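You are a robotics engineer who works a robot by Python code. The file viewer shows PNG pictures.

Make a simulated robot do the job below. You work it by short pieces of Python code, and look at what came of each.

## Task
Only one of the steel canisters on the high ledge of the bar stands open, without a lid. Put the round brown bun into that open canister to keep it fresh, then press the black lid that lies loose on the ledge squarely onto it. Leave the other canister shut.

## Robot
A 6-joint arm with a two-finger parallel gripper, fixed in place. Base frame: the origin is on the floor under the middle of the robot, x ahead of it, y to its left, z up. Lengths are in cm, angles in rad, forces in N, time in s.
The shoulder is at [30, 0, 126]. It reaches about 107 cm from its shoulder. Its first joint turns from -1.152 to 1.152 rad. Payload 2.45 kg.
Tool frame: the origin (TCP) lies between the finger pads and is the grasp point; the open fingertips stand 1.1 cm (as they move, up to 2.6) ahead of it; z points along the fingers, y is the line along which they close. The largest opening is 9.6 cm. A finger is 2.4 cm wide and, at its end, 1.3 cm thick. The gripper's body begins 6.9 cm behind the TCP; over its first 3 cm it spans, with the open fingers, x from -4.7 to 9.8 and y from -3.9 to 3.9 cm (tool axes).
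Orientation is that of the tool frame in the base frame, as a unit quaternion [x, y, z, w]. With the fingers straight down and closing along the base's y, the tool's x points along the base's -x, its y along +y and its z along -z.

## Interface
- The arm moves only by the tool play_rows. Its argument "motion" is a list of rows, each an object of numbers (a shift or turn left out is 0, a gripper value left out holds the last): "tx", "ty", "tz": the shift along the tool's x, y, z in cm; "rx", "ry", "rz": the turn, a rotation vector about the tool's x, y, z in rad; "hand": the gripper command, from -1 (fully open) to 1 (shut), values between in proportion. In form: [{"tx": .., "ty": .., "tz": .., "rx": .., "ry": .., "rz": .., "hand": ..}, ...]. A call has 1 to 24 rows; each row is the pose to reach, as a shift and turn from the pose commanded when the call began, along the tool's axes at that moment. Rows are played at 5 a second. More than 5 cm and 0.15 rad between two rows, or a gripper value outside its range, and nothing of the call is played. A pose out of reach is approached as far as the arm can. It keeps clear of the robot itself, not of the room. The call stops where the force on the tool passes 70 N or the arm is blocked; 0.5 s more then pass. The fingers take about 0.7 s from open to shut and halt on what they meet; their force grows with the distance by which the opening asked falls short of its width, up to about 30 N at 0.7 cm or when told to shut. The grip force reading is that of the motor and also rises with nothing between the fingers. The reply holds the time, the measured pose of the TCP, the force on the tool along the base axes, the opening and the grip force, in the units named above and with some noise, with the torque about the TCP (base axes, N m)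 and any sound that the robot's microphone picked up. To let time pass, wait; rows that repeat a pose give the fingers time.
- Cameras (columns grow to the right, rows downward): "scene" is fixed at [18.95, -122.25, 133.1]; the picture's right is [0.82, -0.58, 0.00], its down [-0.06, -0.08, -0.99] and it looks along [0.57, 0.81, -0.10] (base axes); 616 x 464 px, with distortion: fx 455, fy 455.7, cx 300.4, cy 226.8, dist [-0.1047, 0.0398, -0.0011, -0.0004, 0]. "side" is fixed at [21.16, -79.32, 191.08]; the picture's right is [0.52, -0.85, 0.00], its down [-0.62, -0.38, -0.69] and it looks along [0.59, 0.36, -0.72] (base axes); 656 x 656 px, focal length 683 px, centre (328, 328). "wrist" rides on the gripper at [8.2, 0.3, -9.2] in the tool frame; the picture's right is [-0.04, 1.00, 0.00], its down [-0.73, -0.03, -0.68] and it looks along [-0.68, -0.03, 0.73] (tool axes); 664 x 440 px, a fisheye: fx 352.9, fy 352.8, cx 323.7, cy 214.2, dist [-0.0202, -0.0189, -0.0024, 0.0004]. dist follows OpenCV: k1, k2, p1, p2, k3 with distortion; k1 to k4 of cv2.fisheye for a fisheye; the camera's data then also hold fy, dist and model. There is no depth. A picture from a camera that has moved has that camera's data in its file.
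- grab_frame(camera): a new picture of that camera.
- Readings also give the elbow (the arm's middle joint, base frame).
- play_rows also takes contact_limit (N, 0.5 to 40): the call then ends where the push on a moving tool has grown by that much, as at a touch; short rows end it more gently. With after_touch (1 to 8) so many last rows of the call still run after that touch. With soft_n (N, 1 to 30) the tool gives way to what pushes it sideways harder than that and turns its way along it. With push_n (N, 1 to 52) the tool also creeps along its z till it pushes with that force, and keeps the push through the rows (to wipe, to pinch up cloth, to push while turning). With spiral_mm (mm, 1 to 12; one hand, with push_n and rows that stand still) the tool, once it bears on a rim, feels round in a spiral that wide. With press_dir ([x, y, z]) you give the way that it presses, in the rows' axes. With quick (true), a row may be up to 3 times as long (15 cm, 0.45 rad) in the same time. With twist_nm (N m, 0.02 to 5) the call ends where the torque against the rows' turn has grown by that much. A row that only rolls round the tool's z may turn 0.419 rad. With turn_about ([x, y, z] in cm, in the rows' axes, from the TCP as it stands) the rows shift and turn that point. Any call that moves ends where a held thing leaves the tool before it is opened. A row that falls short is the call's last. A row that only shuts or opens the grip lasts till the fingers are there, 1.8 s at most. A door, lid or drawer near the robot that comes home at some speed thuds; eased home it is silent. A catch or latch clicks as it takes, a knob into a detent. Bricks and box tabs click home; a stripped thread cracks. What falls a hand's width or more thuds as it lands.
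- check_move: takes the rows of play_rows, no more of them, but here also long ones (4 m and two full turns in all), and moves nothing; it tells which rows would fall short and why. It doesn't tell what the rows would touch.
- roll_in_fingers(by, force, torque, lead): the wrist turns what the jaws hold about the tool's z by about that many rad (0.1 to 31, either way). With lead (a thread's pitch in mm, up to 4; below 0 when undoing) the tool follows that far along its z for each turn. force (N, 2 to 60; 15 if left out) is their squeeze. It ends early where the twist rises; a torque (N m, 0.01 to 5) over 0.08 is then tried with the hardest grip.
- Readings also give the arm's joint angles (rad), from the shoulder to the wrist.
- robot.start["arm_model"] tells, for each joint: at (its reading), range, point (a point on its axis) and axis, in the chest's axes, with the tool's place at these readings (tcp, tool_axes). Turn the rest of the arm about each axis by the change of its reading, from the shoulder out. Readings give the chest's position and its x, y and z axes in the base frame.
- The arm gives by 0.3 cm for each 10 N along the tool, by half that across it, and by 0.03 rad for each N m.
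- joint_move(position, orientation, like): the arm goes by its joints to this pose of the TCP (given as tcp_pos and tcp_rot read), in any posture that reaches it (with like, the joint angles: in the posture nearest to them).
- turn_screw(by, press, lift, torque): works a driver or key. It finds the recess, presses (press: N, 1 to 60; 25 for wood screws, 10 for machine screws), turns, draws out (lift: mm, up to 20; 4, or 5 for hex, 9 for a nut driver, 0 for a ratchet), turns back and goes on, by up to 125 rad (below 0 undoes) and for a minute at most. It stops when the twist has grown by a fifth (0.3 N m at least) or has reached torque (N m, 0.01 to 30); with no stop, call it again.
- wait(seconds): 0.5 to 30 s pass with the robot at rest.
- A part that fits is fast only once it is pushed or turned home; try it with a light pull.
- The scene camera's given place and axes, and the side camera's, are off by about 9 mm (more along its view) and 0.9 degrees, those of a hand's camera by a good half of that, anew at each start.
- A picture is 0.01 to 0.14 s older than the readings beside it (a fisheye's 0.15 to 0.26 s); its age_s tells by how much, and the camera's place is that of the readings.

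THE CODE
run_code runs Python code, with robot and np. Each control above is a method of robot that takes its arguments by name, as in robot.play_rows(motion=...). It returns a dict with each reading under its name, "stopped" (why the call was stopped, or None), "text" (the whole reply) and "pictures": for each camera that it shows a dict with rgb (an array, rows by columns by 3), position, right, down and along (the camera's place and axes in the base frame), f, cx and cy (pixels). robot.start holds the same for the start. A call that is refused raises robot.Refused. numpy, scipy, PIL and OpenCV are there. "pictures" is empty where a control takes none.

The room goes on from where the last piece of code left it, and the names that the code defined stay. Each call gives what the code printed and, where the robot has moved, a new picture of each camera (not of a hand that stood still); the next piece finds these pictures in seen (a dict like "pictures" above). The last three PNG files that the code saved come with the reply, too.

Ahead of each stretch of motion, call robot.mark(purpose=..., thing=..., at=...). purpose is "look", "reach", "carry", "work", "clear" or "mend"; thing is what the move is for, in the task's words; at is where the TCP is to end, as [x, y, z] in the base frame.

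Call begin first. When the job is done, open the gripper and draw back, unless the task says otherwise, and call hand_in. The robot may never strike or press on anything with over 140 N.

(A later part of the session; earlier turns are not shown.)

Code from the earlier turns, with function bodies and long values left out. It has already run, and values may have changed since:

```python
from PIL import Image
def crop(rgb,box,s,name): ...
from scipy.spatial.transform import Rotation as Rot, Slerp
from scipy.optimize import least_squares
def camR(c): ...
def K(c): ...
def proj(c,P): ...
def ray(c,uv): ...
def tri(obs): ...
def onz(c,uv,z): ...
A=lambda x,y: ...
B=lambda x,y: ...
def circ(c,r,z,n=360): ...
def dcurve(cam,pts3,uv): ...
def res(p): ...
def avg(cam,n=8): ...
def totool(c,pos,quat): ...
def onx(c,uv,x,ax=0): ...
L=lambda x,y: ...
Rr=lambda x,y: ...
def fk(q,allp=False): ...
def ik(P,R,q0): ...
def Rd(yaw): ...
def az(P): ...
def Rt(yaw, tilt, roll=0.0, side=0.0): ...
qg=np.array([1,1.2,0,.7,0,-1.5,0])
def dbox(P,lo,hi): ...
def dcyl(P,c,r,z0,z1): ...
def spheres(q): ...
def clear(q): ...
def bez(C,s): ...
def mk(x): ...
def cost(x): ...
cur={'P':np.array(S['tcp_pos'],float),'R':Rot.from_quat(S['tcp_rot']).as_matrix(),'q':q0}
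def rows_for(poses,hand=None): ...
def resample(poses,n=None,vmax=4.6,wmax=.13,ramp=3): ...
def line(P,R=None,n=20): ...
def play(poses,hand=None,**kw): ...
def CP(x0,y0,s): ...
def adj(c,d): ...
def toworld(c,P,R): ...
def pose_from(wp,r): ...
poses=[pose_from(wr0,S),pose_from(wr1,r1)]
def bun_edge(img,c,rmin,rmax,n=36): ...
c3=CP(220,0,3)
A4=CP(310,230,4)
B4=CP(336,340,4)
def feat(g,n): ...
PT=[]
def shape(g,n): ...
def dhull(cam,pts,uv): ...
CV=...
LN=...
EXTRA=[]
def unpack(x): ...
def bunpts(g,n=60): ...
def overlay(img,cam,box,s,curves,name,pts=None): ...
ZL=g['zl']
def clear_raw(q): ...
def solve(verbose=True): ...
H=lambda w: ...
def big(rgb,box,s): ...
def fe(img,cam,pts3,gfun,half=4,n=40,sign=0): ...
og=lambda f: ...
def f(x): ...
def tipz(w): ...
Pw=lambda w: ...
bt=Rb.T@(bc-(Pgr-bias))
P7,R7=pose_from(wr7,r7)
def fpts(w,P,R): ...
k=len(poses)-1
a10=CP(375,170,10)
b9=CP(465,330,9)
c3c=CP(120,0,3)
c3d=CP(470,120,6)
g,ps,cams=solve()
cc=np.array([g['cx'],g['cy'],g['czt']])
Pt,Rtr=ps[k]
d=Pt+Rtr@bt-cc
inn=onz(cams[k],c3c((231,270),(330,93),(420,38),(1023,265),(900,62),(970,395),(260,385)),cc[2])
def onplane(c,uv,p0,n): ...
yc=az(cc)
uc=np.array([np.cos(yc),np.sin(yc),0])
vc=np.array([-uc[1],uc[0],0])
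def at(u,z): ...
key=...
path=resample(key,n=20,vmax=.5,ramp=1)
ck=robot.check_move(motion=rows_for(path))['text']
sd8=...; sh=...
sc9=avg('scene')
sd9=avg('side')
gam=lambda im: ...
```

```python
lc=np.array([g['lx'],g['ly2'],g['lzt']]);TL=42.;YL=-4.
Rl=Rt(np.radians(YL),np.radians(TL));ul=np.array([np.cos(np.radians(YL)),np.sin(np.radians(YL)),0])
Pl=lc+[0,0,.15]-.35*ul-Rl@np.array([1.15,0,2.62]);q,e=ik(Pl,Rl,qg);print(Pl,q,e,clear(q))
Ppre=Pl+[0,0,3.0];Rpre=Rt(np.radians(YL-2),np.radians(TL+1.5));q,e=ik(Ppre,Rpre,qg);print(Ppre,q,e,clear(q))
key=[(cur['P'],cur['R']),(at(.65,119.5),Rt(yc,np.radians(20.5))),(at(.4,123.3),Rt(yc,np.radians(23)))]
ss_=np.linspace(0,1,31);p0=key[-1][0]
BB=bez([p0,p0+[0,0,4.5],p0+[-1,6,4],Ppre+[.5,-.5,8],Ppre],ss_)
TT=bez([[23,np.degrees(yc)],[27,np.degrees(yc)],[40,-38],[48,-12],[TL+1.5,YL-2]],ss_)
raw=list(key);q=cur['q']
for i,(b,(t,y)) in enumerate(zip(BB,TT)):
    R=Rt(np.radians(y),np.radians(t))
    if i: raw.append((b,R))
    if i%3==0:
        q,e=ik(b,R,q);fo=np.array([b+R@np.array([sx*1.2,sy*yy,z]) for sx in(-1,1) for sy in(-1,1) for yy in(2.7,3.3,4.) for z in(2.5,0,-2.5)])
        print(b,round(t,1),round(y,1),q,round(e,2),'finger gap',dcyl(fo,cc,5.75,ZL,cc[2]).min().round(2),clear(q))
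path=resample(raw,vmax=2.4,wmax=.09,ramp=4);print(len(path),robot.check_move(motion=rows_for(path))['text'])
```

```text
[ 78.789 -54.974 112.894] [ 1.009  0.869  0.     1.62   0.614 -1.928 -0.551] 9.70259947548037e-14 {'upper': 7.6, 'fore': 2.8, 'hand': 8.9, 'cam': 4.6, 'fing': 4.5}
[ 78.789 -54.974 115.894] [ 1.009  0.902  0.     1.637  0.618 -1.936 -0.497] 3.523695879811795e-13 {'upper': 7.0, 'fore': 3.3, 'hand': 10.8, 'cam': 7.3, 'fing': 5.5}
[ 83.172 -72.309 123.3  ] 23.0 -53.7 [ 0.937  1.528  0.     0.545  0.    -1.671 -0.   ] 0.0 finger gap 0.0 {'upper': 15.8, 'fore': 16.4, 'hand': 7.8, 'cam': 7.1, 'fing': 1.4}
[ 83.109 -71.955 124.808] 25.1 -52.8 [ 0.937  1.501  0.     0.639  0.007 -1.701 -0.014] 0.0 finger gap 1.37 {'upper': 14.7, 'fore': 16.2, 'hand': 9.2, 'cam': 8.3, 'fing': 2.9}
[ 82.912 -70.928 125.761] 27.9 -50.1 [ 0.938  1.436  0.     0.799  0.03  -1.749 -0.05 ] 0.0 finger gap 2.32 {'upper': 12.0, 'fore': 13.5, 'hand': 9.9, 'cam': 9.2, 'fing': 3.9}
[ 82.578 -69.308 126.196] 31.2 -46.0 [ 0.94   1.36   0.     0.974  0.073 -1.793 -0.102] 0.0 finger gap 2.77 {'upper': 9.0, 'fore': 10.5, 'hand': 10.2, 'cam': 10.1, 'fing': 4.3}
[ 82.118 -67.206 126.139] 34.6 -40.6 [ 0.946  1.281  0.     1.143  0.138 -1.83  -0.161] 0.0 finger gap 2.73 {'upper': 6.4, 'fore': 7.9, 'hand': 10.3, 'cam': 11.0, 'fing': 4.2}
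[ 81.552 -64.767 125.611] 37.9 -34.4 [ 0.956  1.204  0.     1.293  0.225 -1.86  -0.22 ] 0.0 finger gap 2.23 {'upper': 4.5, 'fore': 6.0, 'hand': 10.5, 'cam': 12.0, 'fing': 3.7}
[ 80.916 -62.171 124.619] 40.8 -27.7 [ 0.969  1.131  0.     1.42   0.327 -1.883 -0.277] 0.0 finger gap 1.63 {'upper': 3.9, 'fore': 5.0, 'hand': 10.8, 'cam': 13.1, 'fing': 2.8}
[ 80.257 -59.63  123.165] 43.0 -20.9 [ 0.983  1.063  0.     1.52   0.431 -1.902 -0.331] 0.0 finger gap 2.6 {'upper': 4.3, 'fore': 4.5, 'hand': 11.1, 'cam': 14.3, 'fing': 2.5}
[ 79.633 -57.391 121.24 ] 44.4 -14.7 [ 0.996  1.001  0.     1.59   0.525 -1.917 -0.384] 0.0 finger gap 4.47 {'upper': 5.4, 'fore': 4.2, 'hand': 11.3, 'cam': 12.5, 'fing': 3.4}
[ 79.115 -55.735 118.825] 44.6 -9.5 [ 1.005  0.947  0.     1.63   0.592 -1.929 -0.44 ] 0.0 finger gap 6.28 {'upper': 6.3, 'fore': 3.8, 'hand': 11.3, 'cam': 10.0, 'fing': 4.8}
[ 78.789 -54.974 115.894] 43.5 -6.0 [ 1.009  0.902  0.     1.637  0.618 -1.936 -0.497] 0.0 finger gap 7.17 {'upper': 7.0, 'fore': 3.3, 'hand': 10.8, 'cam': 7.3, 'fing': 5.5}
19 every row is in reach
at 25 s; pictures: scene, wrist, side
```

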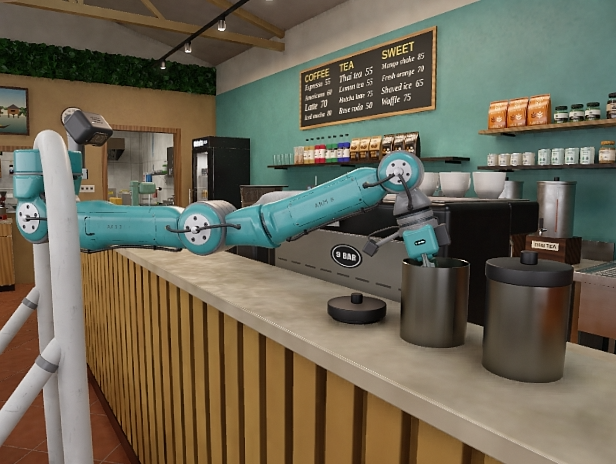

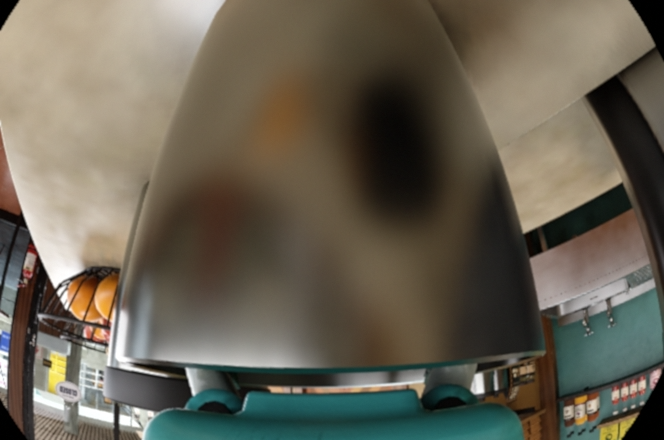

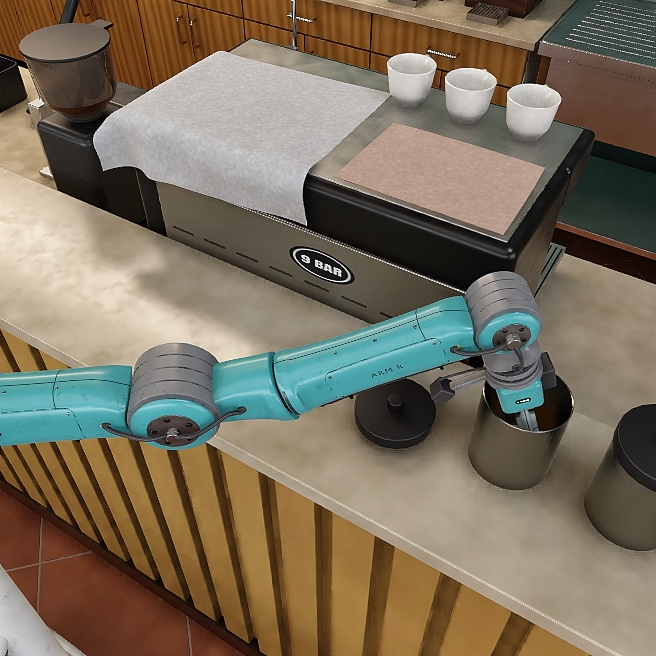

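```python
p1=resample(raw[:6],vmax=2.2,wmax=.09,ramp=3)
robot.mark(purpose='clear',thing='round brown bun',at=[float(v) for v in p1[-1][0]])
r=play(p1,[H(6.0)]+[H(5.6)]+[H(5.0)]*(len(p1)-2))
wr10=avg('wrist',4);sd10=avg('side',4)
if not r['stopped'] and r['gripper_force']<1:
    p2=resample(raw[5:],vmax=2.6,wmax=.1,ramp=3)
    robot.mark(purpose='reach',thing='black lid',at=[float(v) for v in p2[-1][0]])
    r11=play(p2)
    wr11=avg('wrist');sc11=avg('scene');sd11=avg('side')
    P11,R11=pose_from(wr11,r11);fp=fpts(5.05,P11,R11)
    overlay(sc11['rgb'],cams['sc'],(270,230,400,340),8,sh[:4],'a.png',fp);overlay(gam(sd11['rgb']),cams['sd'],(330,330,590,470),5,sh[:4],'b.png',fp);overlay(gam(wr11['rgb']),toworld(cams['wt'],P11,R11),(150,20,510,280),4,sh[2:4],'c.png',fp)
```

```text
time_s: 27.2
tcp_pos: [83.24, -71.98, 124.72]
tcp_rot: [0.433, 0.875, -0.101, 0.192]
wrist_force: [-0.5, -0.9, 0.3]
ft_torque: [0.02, 0.01, -0.01]
width: 4.97
gripper_force: 0.0
joint angles: [0.934, 1.489, 0.0, 0.674, -0.003, -1.721, -0.016]
elbow: [56.65, -35.84, 126.35]
joints allow a turn about the tool's z of: [2.967, -2.967]
chest position: [30.3, -0.14, 125.93]
chest axes: [[1.0, 0.0, -0.0019], [0.0, 1.0, 0.0011], [0.0019, -0.0011, 1.0]]
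err [ 0.131 -0.025 -0.088] [-0.006  0.009 -0.   ]
time_s: 30.0
tcp_pos: [78.75, -55.02, 115.83]
tcp_rot: [0.047, 0.928, -0.02, 0.369]
wrist_force: [-0.7, -0.6, 0.2]
ft_torque: [-0.02, -0.01, -0.01]
width: 4.97
gripper_force: 0.1
joint angles: [1.009, 0.901, 0.0, 1.649, 0.618, -1.944, -0.494]
elbow: [49.85, -31.68, 101.7]
joints allow a turn about the tool's z of: [3.491, -2.443]
chest position: [30.28, -0.11, 125.93]
chest axes: [[1.0, 0.0, -0.0018], [0.0, 1.0, 0.0009], [0.0018, -0.0009, 1.0]]
err [-0.039 -0.046 -0.064] [-0.002  0.002  0.003]
at 30 s; pictures: scene, wrist, side, a.png, b.png, c.png
```

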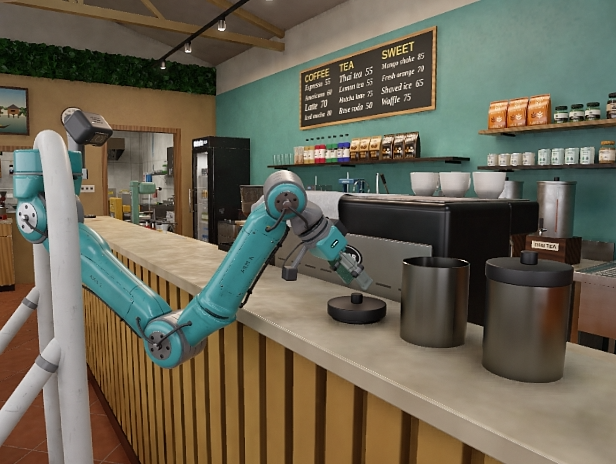

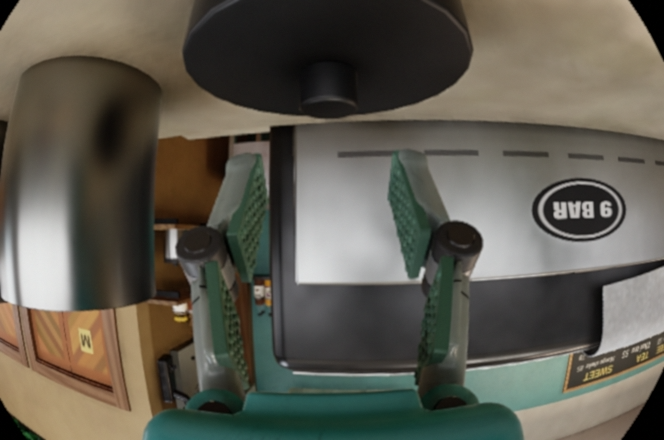

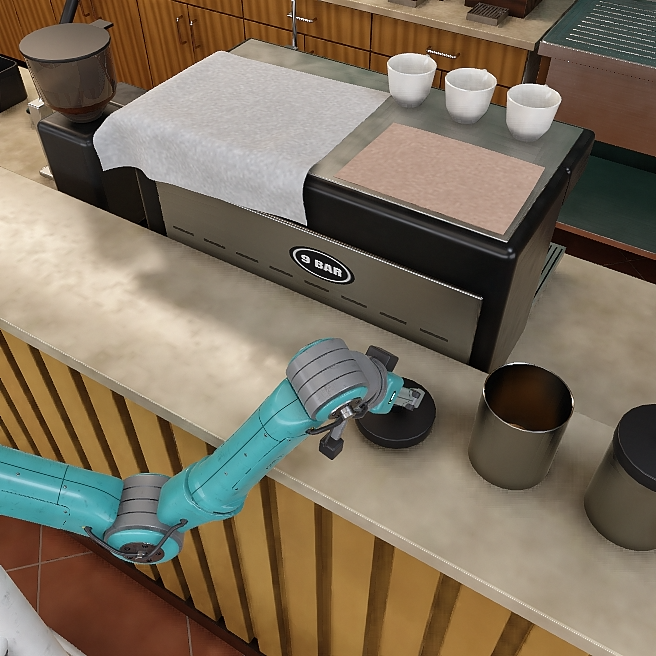

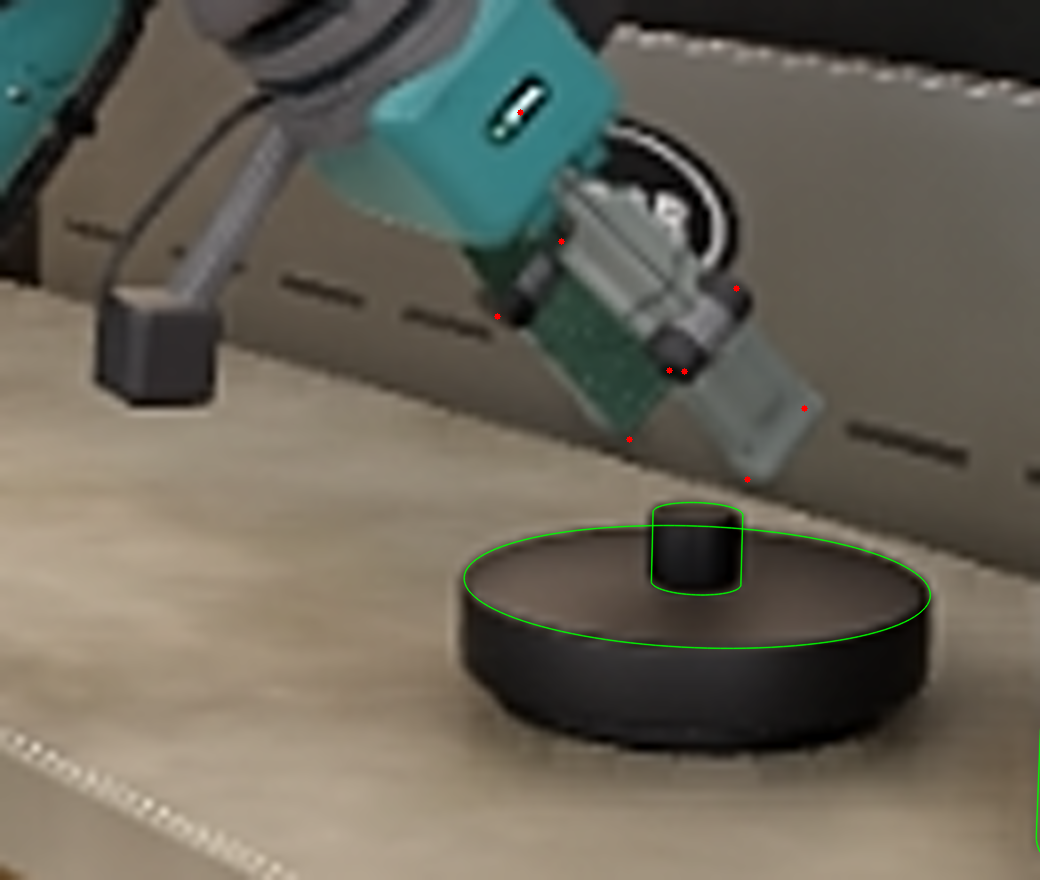

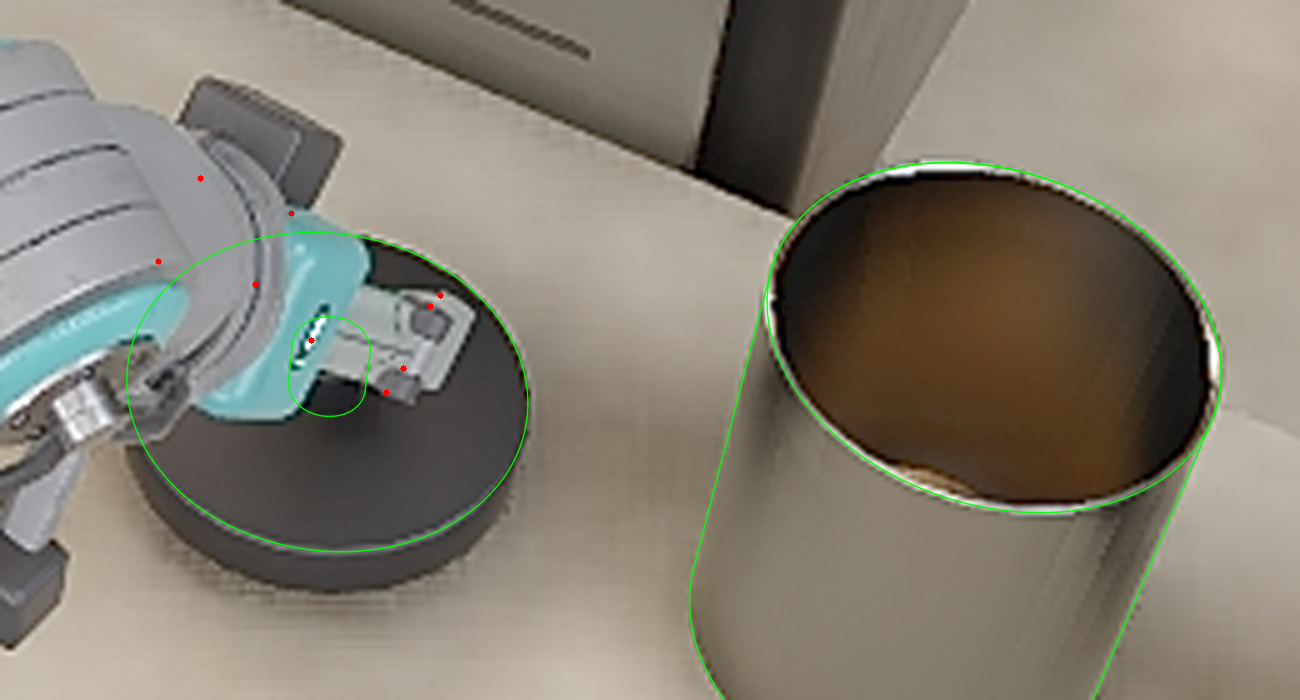

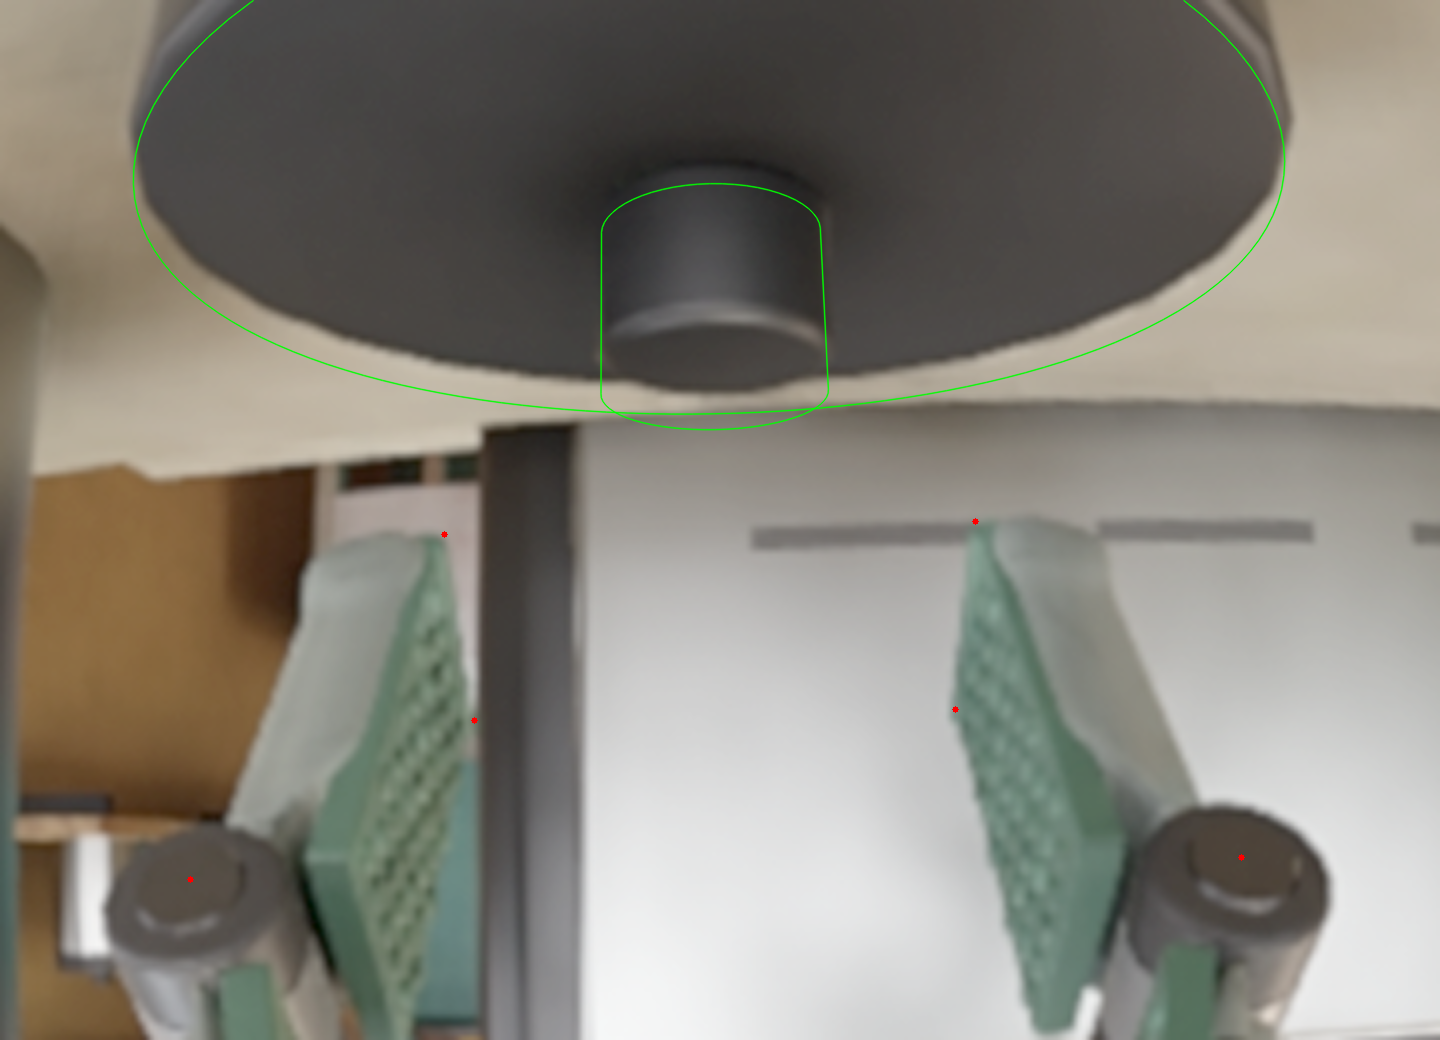

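```python
poses.append((P11,R11));k=len(poses)-1
a8=CP(270,230,8);b5=CP(330,330,5);c4=CP(150,20,4)
PT.append(('sc',k,('logo',0,0),a8((519,110))[0],.5));PT.append(('sd',k,('logo',0,0),b5((311,339))[0],.6))
CV.append((k,'lidtop',c4((140,150),(150,205),(205,270),(300,322),(430,361),(570,379),(880,371),(1020,342),(1150,296),(1240,232),(1282,160),(1260,45),(1215,3),(215,5),(160,65)),.9))
CV.append((k,'knob',c4((600,350),(828,345),(830,220),(712,393),(715,163)),.9))
LN.append((k,'ex2',c4((200,480),(470,455),(1000,403),(1400,408))[2:]+c4((500,428)),1.5))
crop(wr11['rgb'],(0,30,330,400),3,'a.png')
EXTRA.append(lambda g,ps,cams,k=k:(proj(cams['sc'],ps[k][0]+ps[k][1]@np.array([g['a'],2.52,g['zt']+tipz(5.05)-tipz(9.62)]))[0]-a8((625,439))[0])/.5)
g,ps,cams=solve()
lc=np.array([g['lx'],g['ly2'],g['lzt']]);Pt,Rtr=ps[k]
print('\ntrue',Pt,'cmd',cur['P'],Rot.from_matrix(Rtr@cur['R'].T).as_rotvec())
sh=[shape(g,n) for n in['can','rim','lidtop','knob','bun']]
lg=tri([(cams['sc'],(346,256)),(cams['sd'],(322,265))]);cn=tri([(cams['sc'],(432,246)),(cams['sd'],(483,298))]);print(lg,cn)
overlay(wr11['rgb'],cams[k],(0,0,664,400),2,sh[:4],'b.png',[lg[0],cn[0]])
```

```text
cams [ 0.558  0.025  1.096 -0.002 -0.01   0.01 ] [ 1.174  0.695 -1.339  0.001 -0.008  0.001] [ 0.035 -0.244  0.346 -0.001  0.001 -0.014]
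{'a': (1.17, 0.02), 'zt': (0.95, 0.09), 'zb': (-3.29, 0.1), 'kx': (1.3, 0.05), 'ky': (6.05, 0.04), 'kz': (-3.68, 0.1), 'ly': (-3.66, 0.07), 'lz': (-9.81, 0.11), 'cx': (82.97, 0.13), 'cy': (-71.99, 0.1), 'cr': (5.74, 0.03), 'czt': (120.62, 0.12), 'zl': (107.11, 0.12), 'lx': (80.05, 0.11), 'ly2': (-55.06, 0.09), 'lr': (5.91, 0.03), 'lzt': (109.95, 0.12), 'lzb': (108.01, 0.13), 'kr': (1.13, 0.02), 'kzt': (111.74, 0.12), 'bx': (72.05, 0.11), 'by': (-65.02, 0.09), 'br': (4.35, 0.03), 'bh': (3.9, 0.05), 'bn': (1.87, 0.15), 'bm': (2.21, 0.2), 'ex': (63.69, 0.11), 'ex2': (95.66, 0.21), 'ea': (-0.0, 0.0)}
pose offs [[ 0.102 -0.159 -0.002  0.     0.     0.001]
 [ 0.129 -0.027 -0.003 -0.    -0.001  0.   ]
 [-0.098  0.073 -0.14  -0.001  0.006  0.   ]
 [-0.208  0.091 -0.043  0.006 -0.001  0.001]
 [-0.01  -0.022  0.233 -0.001 -0.011  0.001]]
pt rms 1.2200802574846599 4.545660104505677
sd rim 0.32 0.67 | sc rim 0.22 0.52 | sd can 0.31 0.95 | sc can -0.17 0.41 | 1 can -0.02 0.29 | 1 lidtop 0.15 1.08 | 1 lidbot -0.58 1.07 | 1 knob -0.63 1.55 | sd lidtop 0.21 0.32 | sd lidbot 0.4 0.23 | sd knob -0.18 0.44 | sc lidtop -0.07 0.37 | sc lidbot -0.17 0.01 | sc knob 0.18 0.5 | sc bun -0.09 0.48 | sd bun 0.08 0.15 | 1 bun 0.17 0.2 | 2 bun -0.21 0.56 | 2 can -0.45 0.52 | 3 rim -0.08 0.97 | 2 knob -0.21 1.25 | 2 lidtop -0.16 0.65 | 4 lidtop -0.16 0.6 | 4 knob -0.43 1.64 | sd ex 0.32 0.44 | sc ex 0.12 0.71 | 1 ex -0.21 0.53 | sd ex2 -0.01 0.96 | 1 ex2 -0.39 0.4 | sc ex2 -0.19 0.15 | 2 ex -0.54 0.17 | 4 ex2 0.31 0.1 | x x -0.77 1.93 | 
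true [ 78.814 -55.024 116.038] cmd [ 78.789 -54.974 115.894] [-0.004 -0.009  0.003]
(array([ 96.611, -32.189, 114.84 ]), [np.float64(0.03469279705316681), np.float64(0.034692797053150204)]) (array([ 96.804, -60.01 , 120.84 ]), [np.float64(0.015619766992930951), np.float64(0.015619766992943073)])
at 30 s; pictures: a.png, b.png
```

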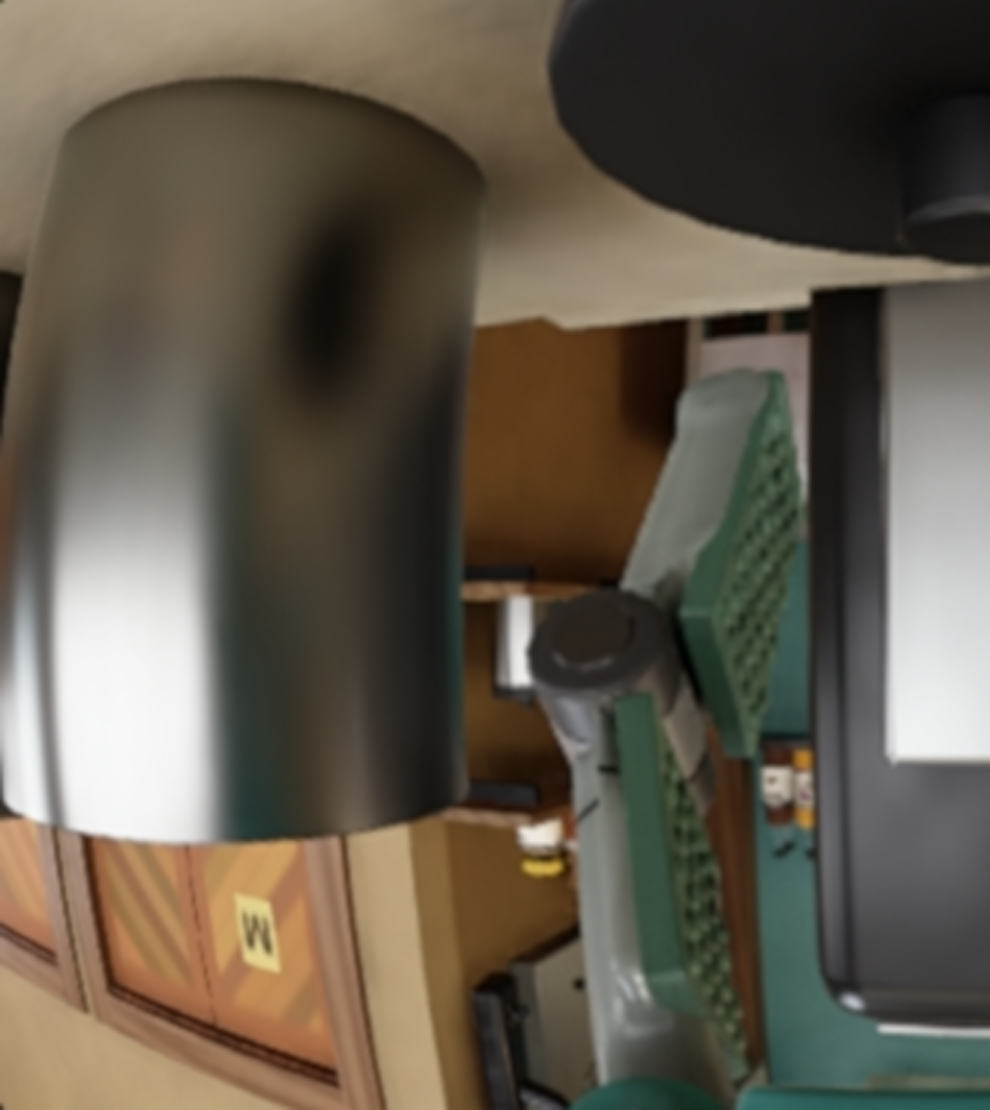

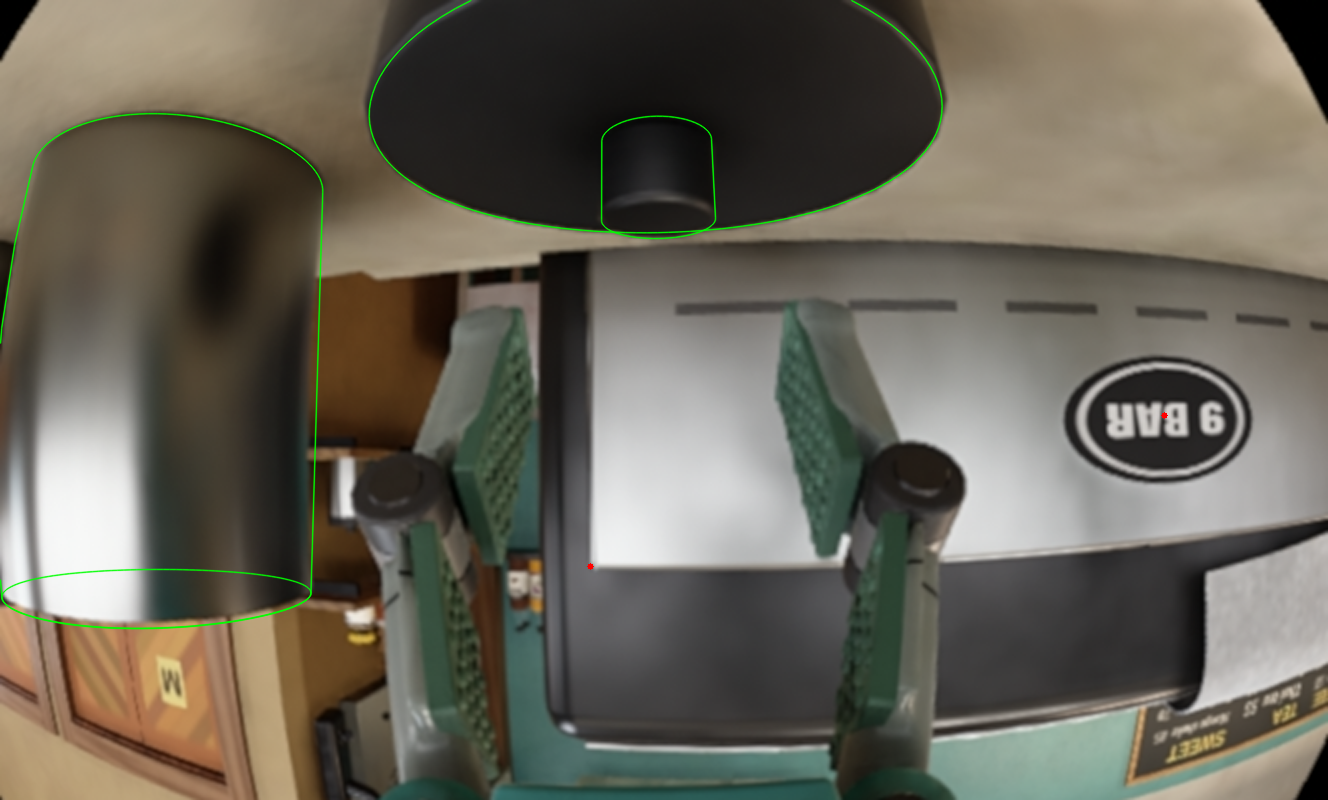

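```python
cur['P'],cur['R']=Pt.copy(),Rtr.copy()
Pl=lc+[0,0,.13]-.3*ul-Rl@np.array([1.17,0,2.62])
path=resample(line(Pl,Rl),vmax=1.2,ramp=2)
robot.mark(purpose='reach',thing='black lid',at=[float(v) for v in Pl])
r=play(path,H(3.6))
if not r['stopped']:
    r12=play([(Pl,Rl)],1)
    wr12=avg('wrist');sc12=avg('scene');sd12=avg('side')
    fp=fpts(2.2,Pl,Rl)
    overlay(sc12['rgb'],cams['sc'],(270,230,400,340),8,sh[:4],'a.png',fp);overlay(gam(sd12['rgb']),cams['sd'],(330,330,590,470),5,sh[:4],'b.png',fp);overlay(gam(wr12['rgb']),toworld(cams['wt'],Pl,Rl),(130,0,530,280),3,sh[2:4],'c.png',fp)
```

```text
time_s: 31.1
tcp_pos: [78.81, -54.91, 112.71]
tcp_rot: [0.034, 0.935, -0.014, 0.354]
wrist_force: [2.2, -1.4, 4.7]
ft_torque: [0.08, -0.08, -0.03]
width: 3.55
gripper_force: 0.0
joint angles: [1.007, 0.869, 0.0, 1.63, 0.607, -1.943, -0.545]
elbow: [49.7, -31.04, 100.47]
joints allow a turn about the tool's z of: [3.491, -2.443]
chest position: [30.28, -0.1, 125.93]
chest axes: [[1.0, 0.0, -0.0017], [0.0, 1.0, 0.0008], [0.0017, -0.0008, 1.0]]
err [-0.062  0.065 -0.1  ] [-0.001  0.009 -0.004]
time_s: 32.8
tcp_pos: [78.82, -54.99, 112.69]
tcp_rot: [0.034, 0.935, -0.013, 0.352]
wrist_force: [-1.9, -2.2, 7.2]
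mean force: [-0.33, 0.03, 5.68]
ft_torque: [0.04, -0.05, 0.01]
width: 2.35
gripper_force: 28.9
joint angles: [1.007, 0.871, 0.0, 1.627, 0.606, -1.944, -0.546]
elbow: [49.72, -31.0, 100.46]
joints allow a turn about the tool's z of: [3.491, -2.443]
chest position: [30.26, -0.11, 125.94]
chest axes: [[1.0, 0.0, -0.0016], [0.0, 1.0, 0.0008], [0.0016, -0.0008, 1.0]]
err [-0.052 -0.015 -0.12 ] [ 0.001  0.013 -0.003]
at 33 s; pictures: scene, wrist, side, a.png, b.png, c.png
```

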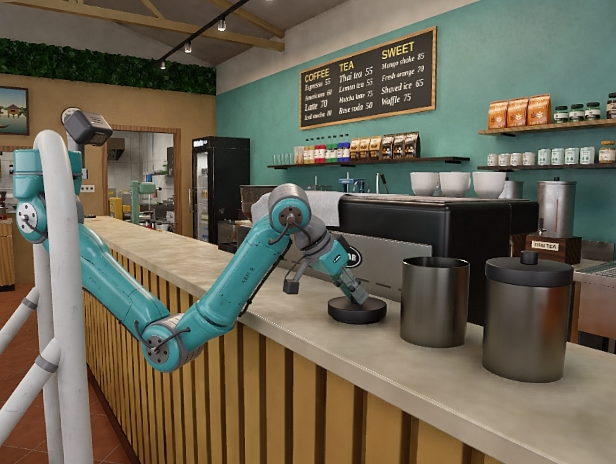

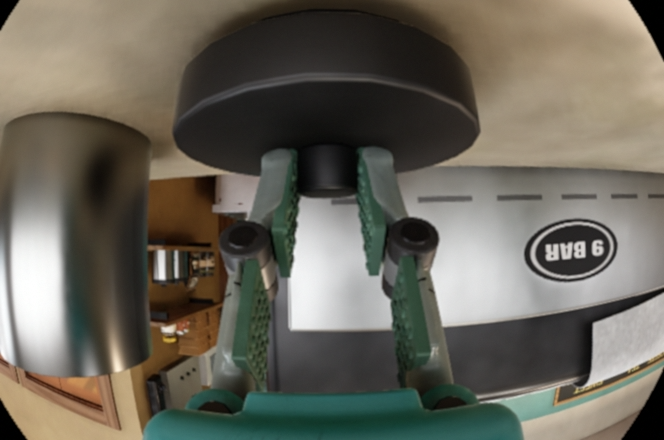

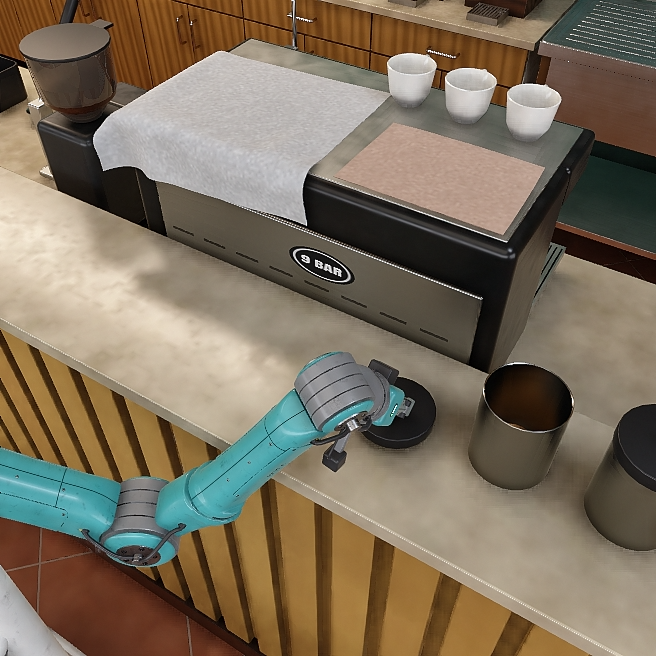

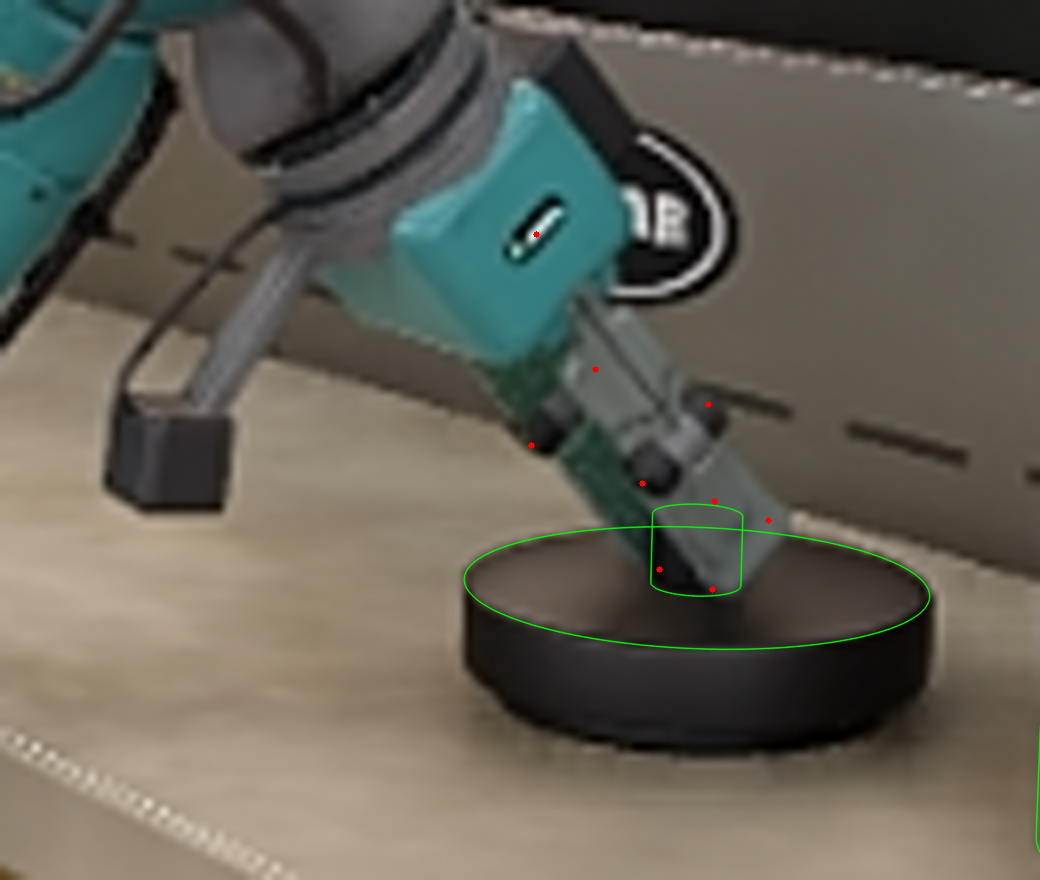

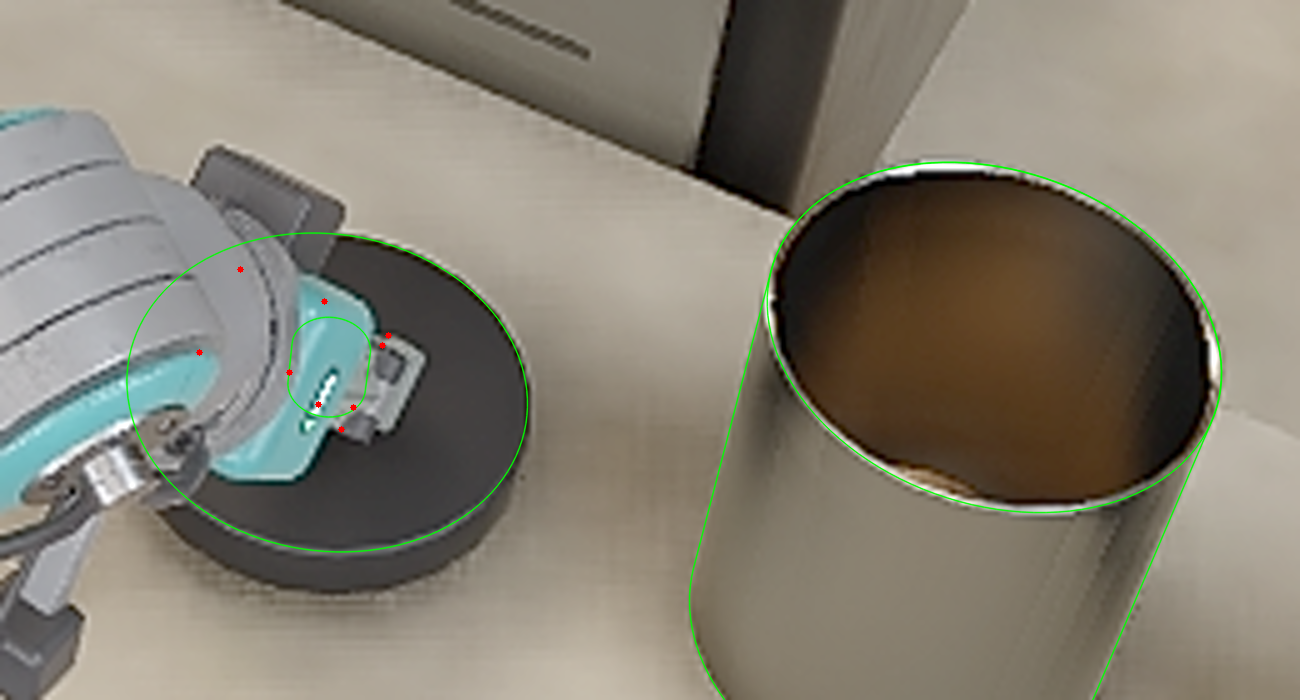

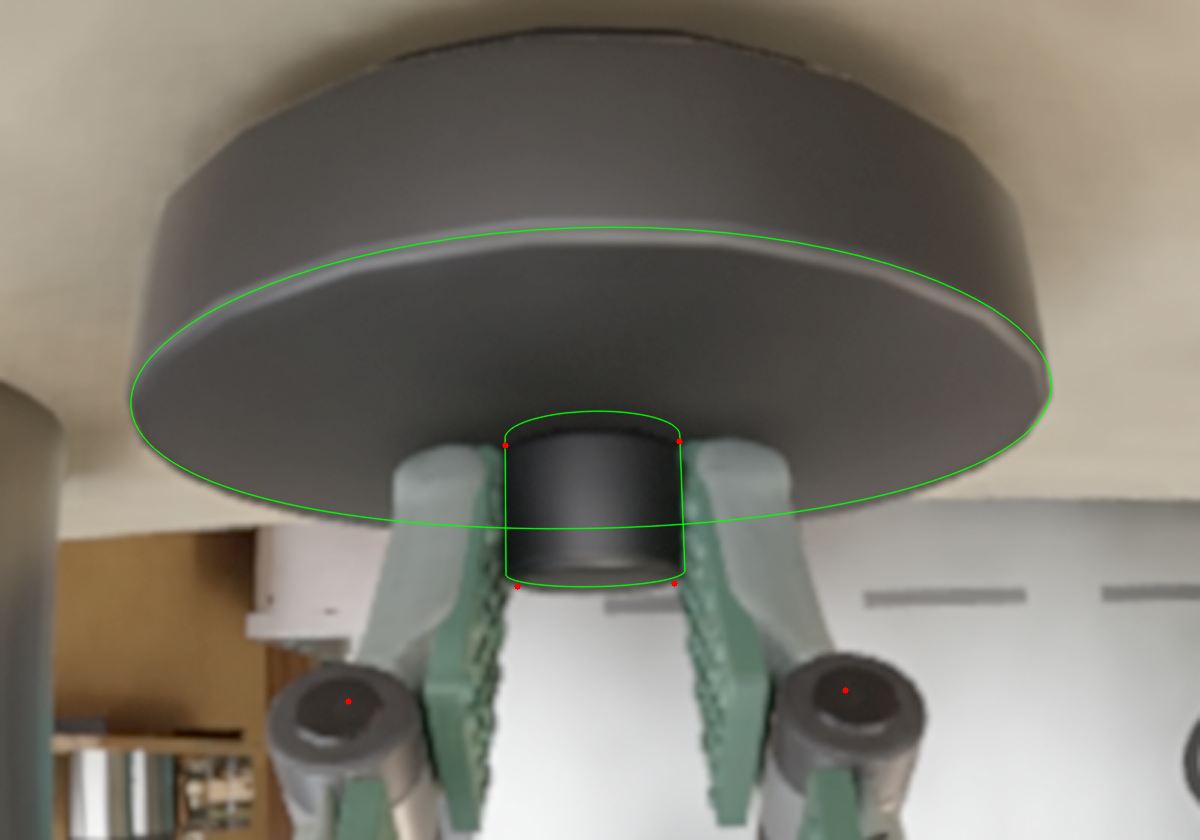

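```python
lt=Rl.T@(lc-Pl);nt=Rl.T@np.array([0,0,1.]);cc=np.array([g['cx'],g['cy'],g['czt']])
LP=(np.r_[circ(lc,5.95,lc[2],36),circ(lc,5.95,g['lzb'],36),circ(lc,5.4,g['zl'],36)]-Pl)@Rl
def f(p):
    x,y,r,zt,zb=p
    top=circ((x,y),r-.05,zt,120);fl=np.r_[circ((x,y),r,zb,120),top]
    return np.r_[dhull(cams['sc'],top,A4((703,132),(760,110),(960,116),(1030,133),(1055,153),(960,165),(850,161),(750,150))),dhull(cams['sc'],fl,A4((703,175),(780,213),(900,229),(1000,224),(1050,200))),dhull(cams['sd'],top,B4((1270,255),(1190,272),(1140,320),(1130,380),(1175,475),(1270,550))),dhull(cams[1],fl,c3((41,735),(170,766),(304,738))),dhull(cams[1],circ((x,y),r,zb,120),c3((170,714)))]
o=least_squares(f,[82.8,-88.8,5.9,122.5,120.6],loss='soft_l1');print('shut lid',o.x,np.abs(o.fun).mean());L2=o.x
o=least_squares(lambda p:dhull(cams['sc'],circ(lc,p[0],g['zl']),a8((503,712),(560,736),(700,751),(820,743),(885,722))),[5.]);print('plug foot r',o.x,o.fun)
ss_=np.linspace(0,1,41);l1=cc+[0,0,2.85+1.0];YC=-45.
BB=bez([lc,lc+[0,0,9],lc+[.5,-1,17],l1+[-.5,4,2.5],l1],ss_)
TT=bez([[TL,YL],[46,-8],[50,-16],[42,-40],[TL,YC]],ss_)
raw=[];q=cur['q']
for i,(b,(t,y)) in enumerate(zip(BB,TT)):
    R=Rt(np.radians(y),np.radians(t));P=b-R@lt;raw.append((P,R))
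    if i%4==0:
        q,e=ik(P,R,q);print(b,round(t,1),q,round(e,2),'lid gap',dcyl(LP@R.T+P,cc,5.75,ZL,cc[2]).min().round(2),clear(q))
path=resample(raw,vmax=2.6,wmax=.09);print(len(path),robot.check_move(motion=rows_for(path))['text'])
```

```text
shut lid [ 82.928 -88.934   5.922 122.814 120.679] 0.5069907056077569
plug foot r [5.125] [ 0.356  0.164 -0.449 -0.404  0.012]
[ 80.053 -55.057 109.95 ] 42.0 [ 1.008  0.868  0.     1.618  0.613 -1.926 -0.552] 0.0 lid gap 5.49 {'upper': 7.6, 'fore': 2.8, 'hand': 8.9, 'cam': 4.6, 'fing': 4.4}
[ 80.086 -55.154 113.464] 43.6 [ 1.01   0.91   0.     1.633  0.621 -1.939 -0.496] 0.0 lid gap 5.37 {'upper': 6.9, 'fore': 3.4, 'hand': 10.9, 'cam': 7.7, 'fing': 5.4}
[ 80.196 -55.569 116.707] 44.9 [ 1.009  0.954  0.     1.637  0.612 -1.943 -0.441] 0.0 lid gap 4.95 {'upper': 6.3, 'fore': 4.1, 'hand': 11.9, 'cam': 10.6, 'fing': 5.2}
[ 80.391 -56.437 119.557] 45.8 [ 1.006  0.999  0.     1.625  0.583 -1.938 -0.39 ] 0.0 lid gap 4.04 {'upper': 5.7, 'fore': 4.7, 'hand': 12.9, 'cam': 13.3, 'fing': 4.8}
[ 80.671 -57.824 121.922] 46.1 [ 1.001  1.046  0.     1.596  0.532 -1.926 -0.344] 0.0 lid gap 2.6 {'upper': 5.1, 'fore': 5.2, 'hand': 13.5, 'cam': 15.5, 'fing': 5.1}
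[ 81.025 -59.725 123.738] 46.0 [ 0.994  1.092  0.     1.548  0.463 -1.906 -0.303] 0.0 lid gap 1.29 {'upper': 4.6, 'fore': 5.5, 'hand': 13.8, 'cam': 15.7, 'fing': 5.6}
[ 81.437 -62.069 124.971] 45.4 [ 0.985  1.139  0.     1.479  0.382 -1.875 -0.265] 0.0 lid gap 1.55 {'upper': 4.5, 'fore': 5.8, 'hand': 13.7, 'cam': 14.9, 'fing': 6.1}
[ 81.877 -64.713 125.62 ] 44.4 [ 0.978  1.184  0.     1.391  0.298 -1.833 -0.227] 0.0 lid gap 2.14 {'upper': 4.8, 'fore': 6.3, 'hand': 13.1, 'cam': 13.7, 'fing': 6.5}
[ 82.311 -67.447 125.71 ] 43.3 [ 0.972  1.228  0.     1.29   0.221 -1.782 -0.188] 0.0 lid gap 2.2 {'upper': 5.5, 'fore': 7.0, 'hand': 12.3, 'cam': 12.2, 'fing': 6.6}
[ 82.692 -69.991 125.298] 42.4 [ 0.969  1.265  0.     1.187  0.16  -1.724 -0.151] 0.0 lid gap 1.82 {'upper': 6.4, 'fore': 7.9, 'hand': 11.3, 'cam': 10.5, 'fing': 6.2}
[ 82.965 -71.994 124.469] 42.0 [ 0.97   1.288  0.     1.107  0.124 -1.669 -0.126] 0.0 lid gap 1.01 {'upper': 7.1, 'fore': 8.6, 'hand': 10.2, 'cam': 8.8, 'fing': 5.4}
13 every row is in reach
at 33 s; pictures: scene, wrist, side
```

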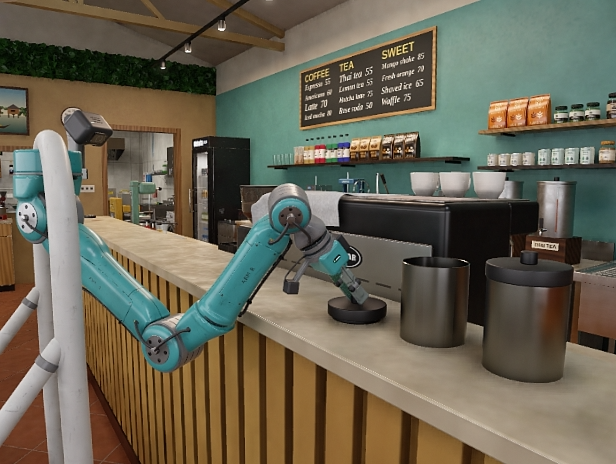

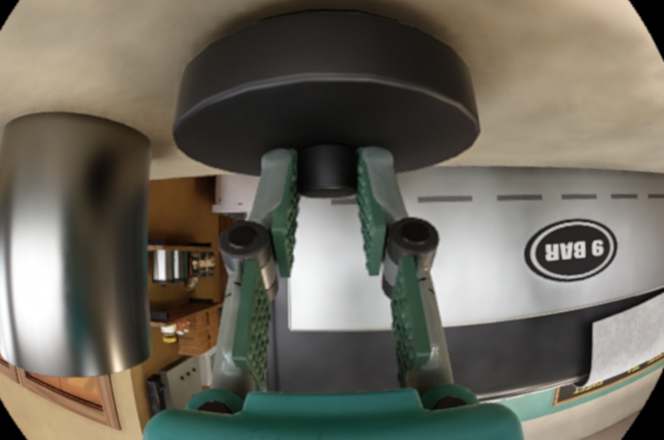

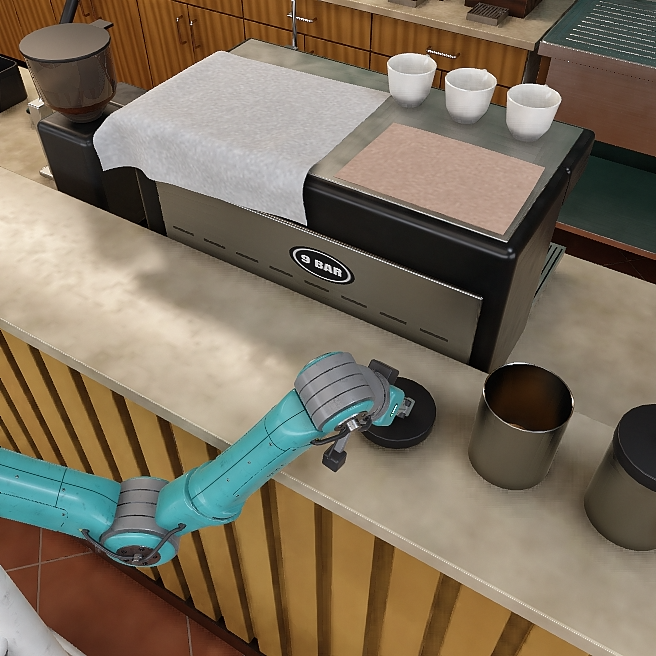

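```python
BB=bez([lc,lc+[0,0,10],lc+[.5,0,18],l1+[-.5,4,2.8],l1],ss_)
raw=[(b-Rt(np.radians(y),np.radians(t))@lt,Rt(np.radians(y),np.radians(t))) for b,(t,y) in zip(BB,TT)]
path=resample(raw,vmax=2.5,wmax=.09)
robot.mark(purpose='carry',thing='black lid',at=[float(v) for v in path[-1][0]])
r13=play(path)
wr13=avg('wrist');sc13=avg('scene',12);sd13=avg('side',12)
def lidshape(c,n=(0,0,1.)):
    n=np.array(n,float)/np.linalg.norm(n);R=Rot.from_rotvec(np.cross([0,0,1],n)).as_matrix();T=lambda p:p@R.T+c
    top=circ((0,0),g['lr']-.05,0,120);bot=circ((0,0),g['lr'],-1.96,120);pl=circ((0,0),5.1,-2.85,120)
    return {'top':T(top),'bot':T(bot),'flange':T(np.r_[top,bot]),'plug':T(pl)}
ls=lidshape(l1);cv_=[ls['top'],ls['flange'],ls['plug'],sh[0]]
overlay(gam(sc13['rgb']),cams['sc'],(385,205,485,285),12,cv_,'a.png');overlay(gam(sd13['rgb']),cams['sd'],(465,320,595,450),8,cv_,'b.png');overlay(gam(wr13['rgb']),toworld(cams['wt'],cur['P'],cur['R']),(130,0,530,280),3,cv_[:2],'c.png')
```

```text
time_s: 36.0
tcp_pos: [82.3, -71.18, 126.92]
tcp_rot: [0.355, 0.865, -0.138, 0.326]
wrist_force: [0.1, -0.3, -0.1]
ft_torque: [0.01, 0.0, -0.01]
width: 2.35
gripper_force: 29.6
joint angles: [0.967, 1.286, 0.0, 1.112, 0.117, -1.682, -0.131]
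elbow: [54.91, -35.92, 117.43]
joints allow a turn about the tool's z of: [3.142, -2.793]
chest position: [30.3, -0.14, 125.93]
chest axes: [[1.0, 0.0001, -0.0019], [-0.0001, 1.0, 0.0011], [0.0019, -0.0011, 1.0]]
err [ 0.172 -0.023 -0.409] [0.001 0.012 0.004]
at 36 s; pictures: scene, wrist, side, a.png, b.png, c.png
```

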